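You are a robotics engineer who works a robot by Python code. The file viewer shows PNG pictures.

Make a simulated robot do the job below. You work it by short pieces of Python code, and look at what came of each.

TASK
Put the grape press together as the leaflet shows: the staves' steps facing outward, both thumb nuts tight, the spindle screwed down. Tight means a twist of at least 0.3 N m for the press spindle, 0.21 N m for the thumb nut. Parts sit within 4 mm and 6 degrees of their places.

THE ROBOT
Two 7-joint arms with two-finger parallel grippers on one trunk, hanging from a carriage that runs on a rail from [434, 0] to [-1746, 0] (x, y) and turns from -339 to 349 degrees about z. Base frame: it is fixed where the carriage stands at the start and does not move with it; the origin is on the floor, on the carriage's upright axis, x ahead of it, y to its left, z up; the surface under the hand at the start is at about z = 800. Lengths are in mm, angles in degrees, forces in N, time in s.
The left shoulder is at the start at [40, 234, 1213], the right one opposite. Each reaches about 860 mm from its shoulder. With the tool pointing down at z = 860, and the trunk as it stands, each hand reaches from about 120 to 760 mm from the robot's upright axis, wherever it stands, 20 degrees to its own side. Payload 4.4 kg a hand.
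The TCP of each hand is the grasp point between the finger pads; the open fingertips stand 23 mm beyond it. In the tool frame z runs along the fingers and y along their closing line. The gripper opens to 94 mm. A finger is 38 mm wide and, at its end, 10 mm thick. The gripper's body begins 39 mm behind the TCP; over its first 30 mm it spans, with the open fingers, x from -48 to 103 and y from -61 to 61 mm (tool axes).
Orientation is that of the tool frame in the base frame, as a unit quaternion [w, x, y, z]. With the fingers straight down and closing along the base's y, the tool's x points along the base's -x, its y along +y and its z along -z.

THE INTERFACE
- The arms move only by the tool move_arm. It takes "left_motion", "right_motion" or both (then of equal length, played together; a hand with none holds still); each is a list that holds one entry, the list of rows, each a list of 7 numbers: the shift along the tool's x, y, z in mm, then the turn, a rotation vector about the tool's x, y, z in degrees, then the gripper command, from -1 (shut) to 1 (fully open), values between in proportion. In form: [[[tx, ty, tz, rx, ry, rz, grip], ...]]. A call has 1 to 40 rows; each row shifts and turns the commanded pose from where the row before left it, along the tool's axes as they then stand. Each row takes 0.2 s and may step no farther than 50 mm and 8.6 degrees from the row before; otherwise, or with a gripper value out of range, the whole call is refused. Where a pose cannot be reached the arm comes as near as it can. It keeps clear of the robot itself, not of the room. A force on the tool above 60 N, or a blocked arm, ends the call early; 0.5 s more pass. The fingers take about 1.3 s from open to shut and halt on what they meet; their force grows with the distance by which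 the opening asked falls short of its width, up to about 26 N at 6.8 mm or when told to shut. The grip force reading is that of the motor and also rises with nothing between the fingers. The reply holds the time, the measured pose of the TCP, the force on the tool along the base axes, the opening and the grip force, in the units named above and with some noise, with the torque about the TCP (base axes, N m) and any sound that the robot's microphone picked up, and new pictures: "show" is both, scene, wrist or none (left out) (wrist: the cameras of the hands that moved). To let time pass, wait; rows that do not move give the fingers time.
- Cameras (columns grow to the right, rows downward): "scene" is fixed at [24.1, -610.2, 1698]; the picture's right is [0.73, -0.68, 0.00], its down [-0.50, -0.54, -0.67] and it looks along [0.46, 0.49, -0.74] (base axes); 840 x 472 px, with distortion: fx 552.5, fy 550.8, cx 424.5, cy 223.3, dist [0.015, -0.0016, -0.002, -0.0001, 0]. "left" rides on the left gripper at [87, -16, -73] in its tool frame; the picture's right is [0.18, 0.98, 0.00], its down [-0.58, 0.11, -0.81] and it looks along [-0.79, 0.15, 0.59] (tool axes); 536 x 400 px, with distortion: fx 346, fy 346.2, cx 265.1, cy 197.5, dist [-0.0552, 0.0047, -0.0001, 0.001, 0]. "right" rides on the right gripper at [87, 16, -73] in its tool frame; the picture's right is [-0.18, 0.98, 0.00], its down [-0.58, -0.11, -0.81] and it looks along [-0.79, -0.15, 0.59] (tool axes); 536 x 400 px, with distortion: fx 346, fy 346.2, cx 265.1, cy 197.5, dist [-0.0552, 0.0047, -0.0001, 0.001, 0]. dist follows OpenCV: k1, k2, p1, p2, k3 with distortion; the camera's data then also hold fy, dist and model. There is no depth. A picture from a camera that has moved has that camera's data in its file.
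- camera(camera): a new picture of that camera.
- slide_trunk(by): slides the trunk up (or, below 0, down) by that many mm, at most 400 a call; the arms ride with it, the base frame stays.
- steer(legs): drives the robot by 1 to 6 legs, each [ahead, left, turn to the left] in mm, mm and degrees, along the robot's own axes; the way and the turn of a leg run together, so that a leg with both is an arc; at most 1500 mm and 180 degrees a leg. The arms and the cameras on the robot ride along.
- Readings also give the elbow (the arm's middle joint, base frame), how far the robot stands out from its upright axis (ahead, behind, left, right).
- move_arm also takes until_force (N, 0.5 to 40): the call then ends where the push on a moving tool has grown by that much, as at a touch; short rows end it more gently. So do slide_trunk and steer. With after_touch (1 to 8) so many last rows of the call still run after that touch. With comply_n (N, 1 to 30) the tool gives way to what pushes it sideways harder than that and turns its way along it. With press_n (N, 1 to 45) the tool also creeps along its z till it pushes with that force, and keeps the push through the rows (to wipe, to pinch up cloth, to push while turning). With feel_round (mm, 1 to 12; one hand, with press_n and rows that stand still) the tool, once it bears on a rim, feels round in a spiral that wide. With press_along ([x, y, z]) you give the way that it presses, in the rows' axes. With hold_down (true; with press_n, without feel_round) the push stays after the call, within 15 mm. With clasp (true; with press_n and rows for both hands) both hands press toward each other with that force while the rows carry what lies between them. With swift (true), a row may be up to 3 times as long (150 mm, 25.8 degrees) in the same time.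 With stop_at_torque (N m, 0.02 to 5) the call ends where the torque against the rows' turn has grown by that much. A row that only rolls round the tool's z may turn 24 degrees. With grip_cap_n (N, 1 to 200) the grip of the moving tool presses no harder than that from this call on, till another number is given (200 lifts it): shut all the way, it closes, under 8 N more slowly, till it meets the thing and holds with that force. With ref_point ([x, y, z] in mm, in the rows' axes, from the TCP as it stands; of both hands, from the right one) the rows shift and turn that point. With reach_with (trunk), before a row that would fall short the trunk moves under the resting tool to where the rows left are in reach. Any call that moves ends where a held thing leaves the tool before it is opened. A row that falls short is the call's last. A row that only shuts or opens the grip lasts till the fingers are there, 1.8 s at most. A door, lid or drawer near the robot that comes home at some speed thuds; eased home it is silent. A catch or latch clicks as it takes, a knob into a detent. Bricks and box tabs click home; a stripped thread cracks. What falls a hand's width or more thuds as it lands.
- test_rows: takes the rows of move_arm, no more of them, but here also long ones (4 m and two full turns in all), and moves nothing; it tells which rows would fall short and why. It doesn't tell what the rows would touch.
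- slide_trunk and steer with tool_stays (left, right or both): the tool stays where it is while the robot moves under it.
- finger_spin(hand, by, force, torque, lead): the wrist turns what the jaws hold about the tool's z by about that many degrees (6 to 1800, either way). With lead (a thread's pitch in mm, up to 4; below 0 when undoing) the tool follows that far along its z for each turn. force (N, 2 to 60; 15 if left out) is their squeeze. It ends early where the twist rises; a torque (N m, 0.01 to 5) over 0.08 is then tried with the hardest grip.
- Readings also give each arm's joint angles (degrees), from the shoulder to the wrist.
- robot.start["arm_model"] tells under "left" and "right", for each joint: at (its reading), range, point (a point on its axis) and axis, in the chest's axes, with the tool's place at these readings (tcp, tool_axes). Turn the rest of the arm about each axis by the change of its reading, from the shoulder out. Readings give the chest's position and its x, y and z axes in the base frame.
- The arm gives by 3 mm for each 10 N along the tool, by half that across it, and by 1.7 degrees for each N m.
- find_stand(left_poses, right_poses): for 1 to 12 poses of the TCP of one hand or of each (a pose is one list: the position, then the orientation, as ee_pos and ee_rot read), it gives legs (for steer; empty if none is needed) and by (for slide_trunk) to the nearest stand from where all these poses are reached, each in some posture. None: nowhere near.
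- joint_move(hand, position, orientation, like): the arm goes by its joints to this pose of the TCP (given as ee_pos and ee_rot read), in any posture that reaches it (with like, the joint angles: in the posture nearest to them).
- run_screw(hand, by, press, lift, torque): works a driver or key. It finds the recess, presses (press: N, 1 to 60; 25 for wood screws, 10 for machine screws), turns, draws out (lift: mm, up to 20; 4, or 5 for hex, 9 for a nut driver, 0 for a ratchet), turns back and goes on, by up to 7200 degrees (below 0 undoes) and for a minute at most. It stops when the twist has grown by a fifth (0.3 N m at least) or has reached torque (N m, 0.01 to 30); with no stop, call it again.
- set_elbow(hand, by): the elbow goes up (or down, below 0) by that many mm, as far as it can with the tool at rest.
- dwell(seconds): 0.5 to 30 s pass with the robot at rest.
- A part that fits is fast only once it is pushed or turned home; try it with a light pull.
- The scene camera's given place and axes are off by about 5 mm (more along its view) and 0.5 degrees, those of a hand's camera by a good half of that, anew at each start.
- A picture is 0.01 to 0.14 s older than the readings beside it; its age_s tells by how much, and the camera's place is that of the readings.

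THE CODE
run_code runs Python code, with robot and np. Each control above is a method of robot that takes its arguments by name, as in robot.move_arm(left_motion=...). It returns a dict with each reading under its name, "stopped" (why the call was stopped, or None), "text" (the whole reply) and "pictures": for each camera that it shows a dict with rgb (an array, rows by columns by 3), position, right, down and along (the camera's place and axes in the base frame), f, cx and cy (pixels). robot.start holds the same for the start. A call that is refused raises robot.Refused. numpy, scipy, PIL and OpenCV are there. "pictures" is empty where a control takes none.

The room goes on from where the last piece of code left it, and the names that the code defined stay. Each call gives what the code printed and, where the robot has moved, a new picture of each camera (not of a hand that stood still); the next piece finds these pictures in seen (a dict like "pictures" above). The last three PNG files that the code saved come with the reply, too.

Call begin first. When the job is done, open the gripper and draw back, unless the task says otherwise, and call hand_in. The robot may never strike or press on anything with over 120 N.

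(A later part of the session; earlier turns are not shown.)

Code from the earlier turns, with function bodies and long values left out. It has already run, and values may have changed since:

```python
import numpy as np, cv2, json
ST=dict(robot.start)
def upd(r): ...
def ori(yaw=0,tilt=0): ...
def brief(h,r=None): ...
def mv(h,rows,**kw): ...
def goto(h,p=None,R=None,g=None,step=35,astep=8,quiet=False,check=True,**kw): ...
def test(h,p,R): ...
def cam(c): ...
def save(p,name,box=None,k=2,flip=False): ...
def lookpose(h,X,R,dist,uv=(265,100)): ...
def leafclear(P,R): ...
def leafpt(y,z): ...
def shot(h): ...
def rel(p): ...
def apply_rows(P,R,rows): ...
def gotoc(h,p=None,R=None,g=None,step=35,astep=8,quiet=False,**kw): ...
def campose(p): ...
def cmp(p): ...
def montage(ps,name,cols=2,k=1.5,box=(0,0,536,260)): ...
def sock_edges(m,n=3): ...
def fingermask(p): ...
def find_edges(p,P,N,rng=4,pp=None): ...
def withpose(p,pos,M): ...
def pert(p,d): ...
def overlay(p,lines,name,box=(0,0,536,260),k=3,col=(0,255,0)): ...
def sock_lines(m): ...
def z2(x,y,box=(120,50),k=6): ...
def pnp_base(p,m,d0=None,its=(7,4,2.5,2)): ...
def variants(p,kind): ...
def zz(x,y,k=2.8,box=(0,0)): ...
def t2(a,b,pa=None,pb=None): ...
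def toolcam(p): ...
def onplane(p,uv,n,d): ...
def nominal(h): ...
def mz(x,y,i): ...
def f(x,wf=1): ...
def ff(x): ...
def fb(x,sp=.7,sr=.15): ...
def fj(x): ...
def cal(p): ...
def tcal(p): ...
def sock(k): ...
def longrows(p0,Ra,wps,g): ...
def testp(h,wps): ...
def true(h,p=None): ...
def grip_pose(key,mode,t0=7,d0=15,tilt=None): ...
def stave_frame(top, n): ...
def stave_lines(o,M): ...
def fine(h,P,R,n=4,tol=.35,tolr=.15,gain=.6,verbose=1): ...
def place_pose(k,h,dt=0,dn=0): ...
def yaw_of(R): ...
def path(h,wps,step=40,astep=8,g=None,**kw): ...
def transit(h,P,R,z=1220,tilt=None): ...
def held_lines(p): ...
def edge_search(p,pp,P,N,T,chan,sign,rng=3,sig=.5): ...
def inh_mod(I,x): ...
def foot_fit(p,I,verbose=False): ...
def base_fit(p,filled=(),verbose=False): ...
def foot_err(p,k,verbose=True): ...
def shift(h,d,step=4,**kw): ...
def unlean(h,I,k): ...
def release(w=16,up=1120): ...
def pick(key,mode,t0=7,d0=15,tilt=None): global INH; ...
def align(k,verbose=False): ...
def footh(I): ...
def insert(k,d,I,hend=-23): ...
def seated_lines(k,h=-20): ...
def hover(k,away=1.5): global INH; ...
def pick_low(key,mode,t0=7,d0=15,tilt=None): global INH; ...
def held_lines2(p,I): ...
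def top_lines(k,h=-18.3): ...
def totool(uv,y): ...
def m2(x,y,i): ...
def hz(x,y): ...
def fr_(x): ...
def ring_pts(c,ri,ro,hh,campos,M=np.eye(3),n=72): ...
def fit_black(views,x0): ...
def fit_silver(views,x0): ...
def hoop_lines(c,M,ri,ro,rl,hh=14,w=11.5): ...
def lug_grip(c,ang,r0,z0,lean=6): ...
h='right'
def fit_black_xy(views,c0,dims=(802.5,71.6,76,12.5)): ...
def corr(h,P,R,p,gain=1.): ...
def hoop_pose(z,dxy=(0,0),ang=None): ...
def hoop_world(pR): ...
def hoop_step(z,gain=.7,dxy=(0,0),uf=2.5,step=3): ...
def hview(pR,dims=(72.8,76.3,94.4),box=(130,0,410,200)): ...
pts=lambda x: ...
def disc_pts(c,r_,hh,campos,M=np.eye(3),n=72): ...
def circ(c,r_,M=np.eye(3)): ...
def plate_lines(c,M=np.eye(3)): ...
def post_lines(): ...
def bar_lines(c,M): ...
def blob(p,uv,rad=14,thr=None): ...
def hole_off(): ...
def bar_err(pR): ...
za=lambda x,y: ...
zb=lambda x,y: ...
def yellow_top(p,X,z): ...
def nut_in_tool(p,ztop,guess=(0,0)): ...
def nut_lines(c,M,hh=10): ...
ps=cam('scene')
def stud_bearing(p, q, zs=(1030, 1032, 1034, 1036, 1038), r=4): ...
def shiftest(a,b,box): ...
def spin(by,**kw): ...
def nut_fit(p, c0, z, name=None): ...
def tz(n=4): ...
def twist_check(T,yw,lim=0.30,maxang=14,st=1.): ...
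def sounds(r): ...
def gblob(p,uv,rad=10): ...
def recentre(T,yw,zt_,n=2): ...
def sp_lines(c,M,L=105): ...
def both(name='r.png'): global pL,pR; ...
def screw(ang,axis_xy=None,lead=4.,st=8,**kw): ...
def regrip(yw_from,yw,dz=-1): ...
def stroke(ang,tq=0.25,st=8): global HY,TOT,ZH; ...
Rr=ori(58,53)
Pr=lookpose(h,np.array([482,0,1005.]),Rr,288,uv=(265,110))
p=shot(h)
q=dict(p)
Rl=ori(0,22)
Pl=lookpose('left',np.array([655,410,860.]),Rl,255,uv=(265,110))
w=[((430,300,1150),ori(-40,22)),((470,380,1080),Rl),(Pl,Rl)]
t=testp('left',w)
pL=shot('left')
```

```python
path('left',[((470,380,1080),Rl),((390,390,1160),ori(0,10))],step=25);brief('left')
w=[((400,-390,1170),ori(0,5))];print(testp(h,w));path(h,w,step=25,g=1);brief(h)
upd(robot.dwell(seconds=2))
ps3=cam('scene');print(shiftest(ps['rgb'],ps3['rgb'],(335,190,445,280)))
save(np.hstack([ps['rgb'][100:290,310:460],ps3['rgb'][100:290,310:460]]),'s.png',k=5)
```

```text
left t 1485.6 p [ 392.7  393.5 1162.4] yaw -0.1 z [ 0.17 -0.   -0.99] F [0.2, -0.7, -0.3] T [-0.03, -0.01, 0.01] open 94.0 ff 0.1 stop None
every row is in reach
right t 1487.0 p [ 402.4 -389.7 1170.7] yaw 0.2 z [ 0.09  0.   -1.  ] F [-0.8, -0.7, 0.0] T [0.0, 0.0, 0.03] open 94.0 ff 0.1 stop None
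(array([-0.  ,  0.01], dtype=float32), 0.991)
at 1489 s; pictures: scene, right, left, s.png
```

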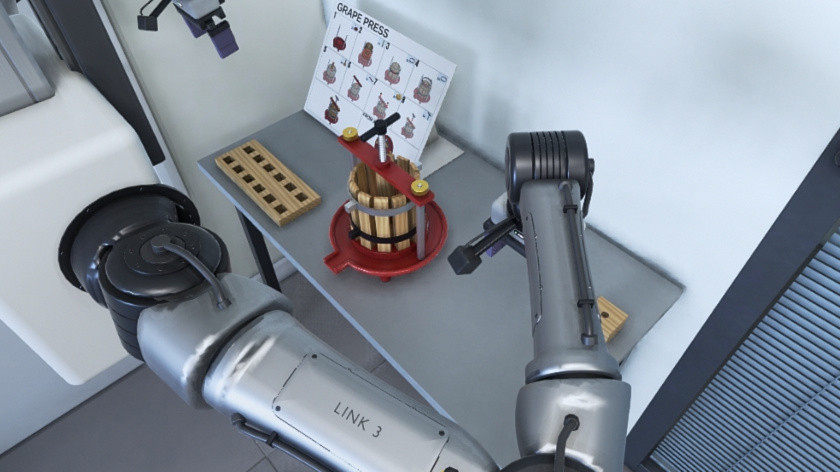

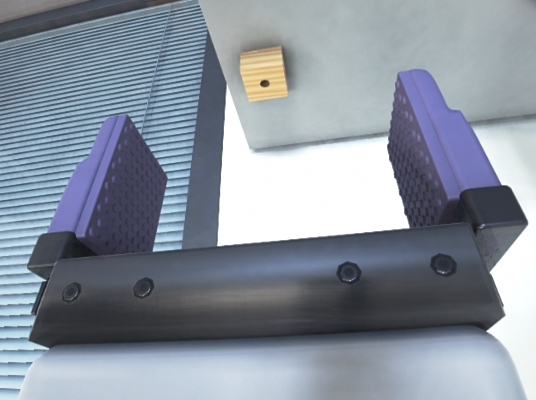

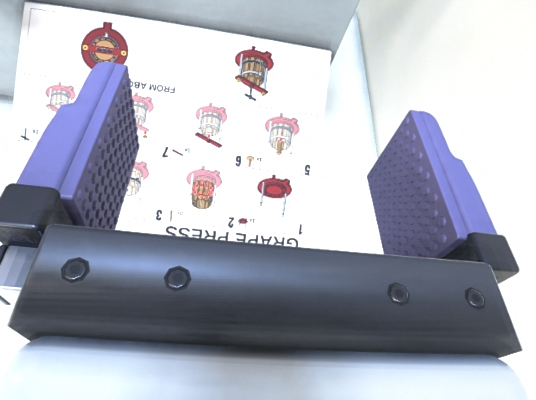

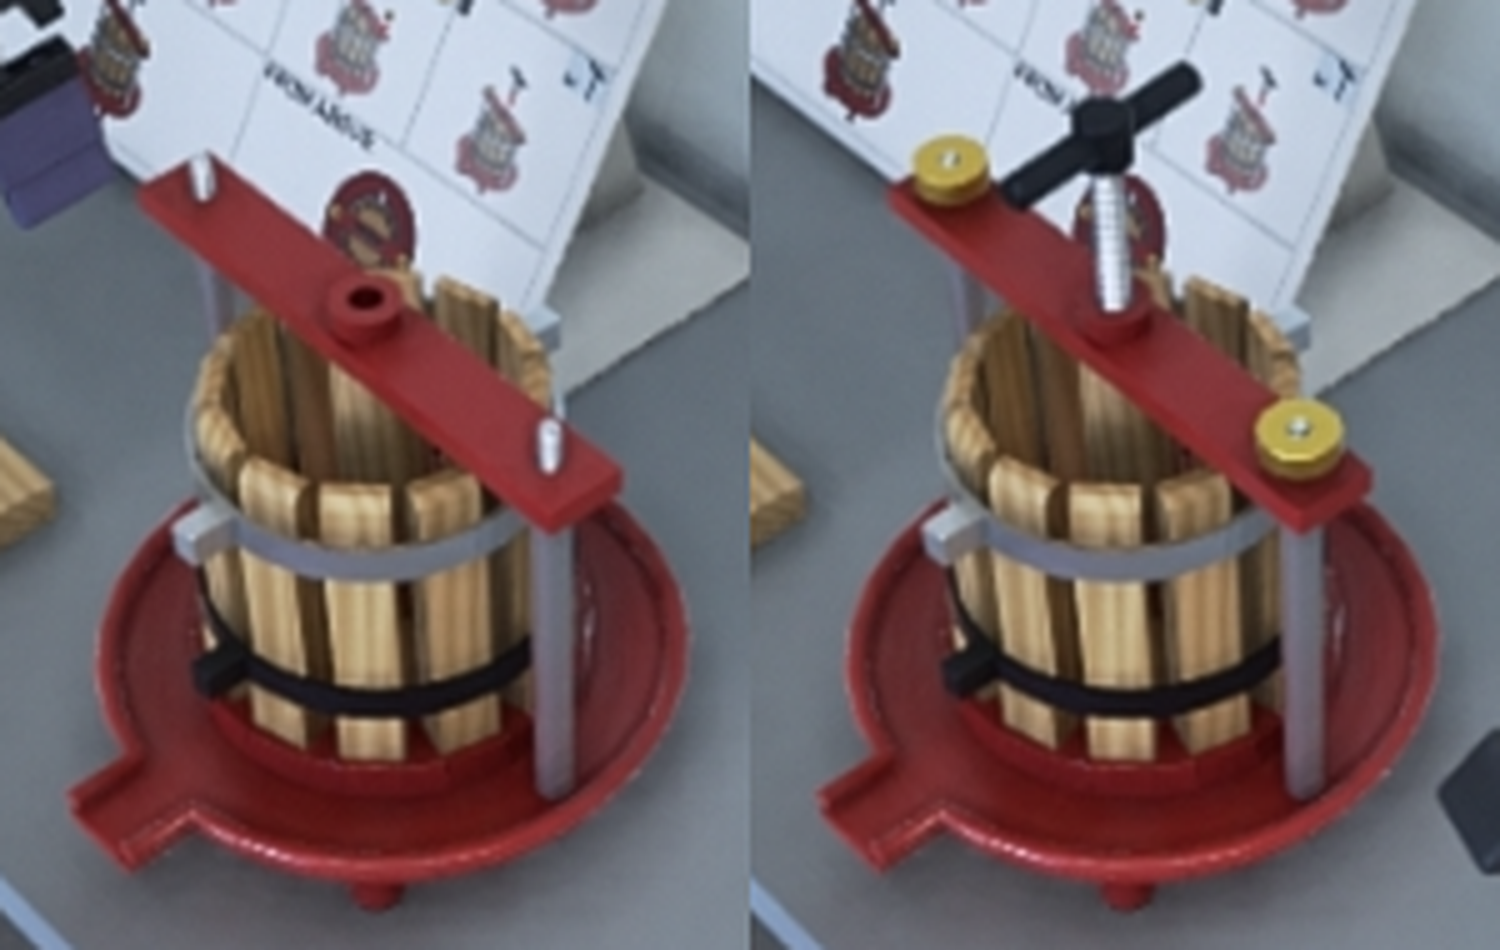

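Request:
hand_in()

```text
Handed in.
```

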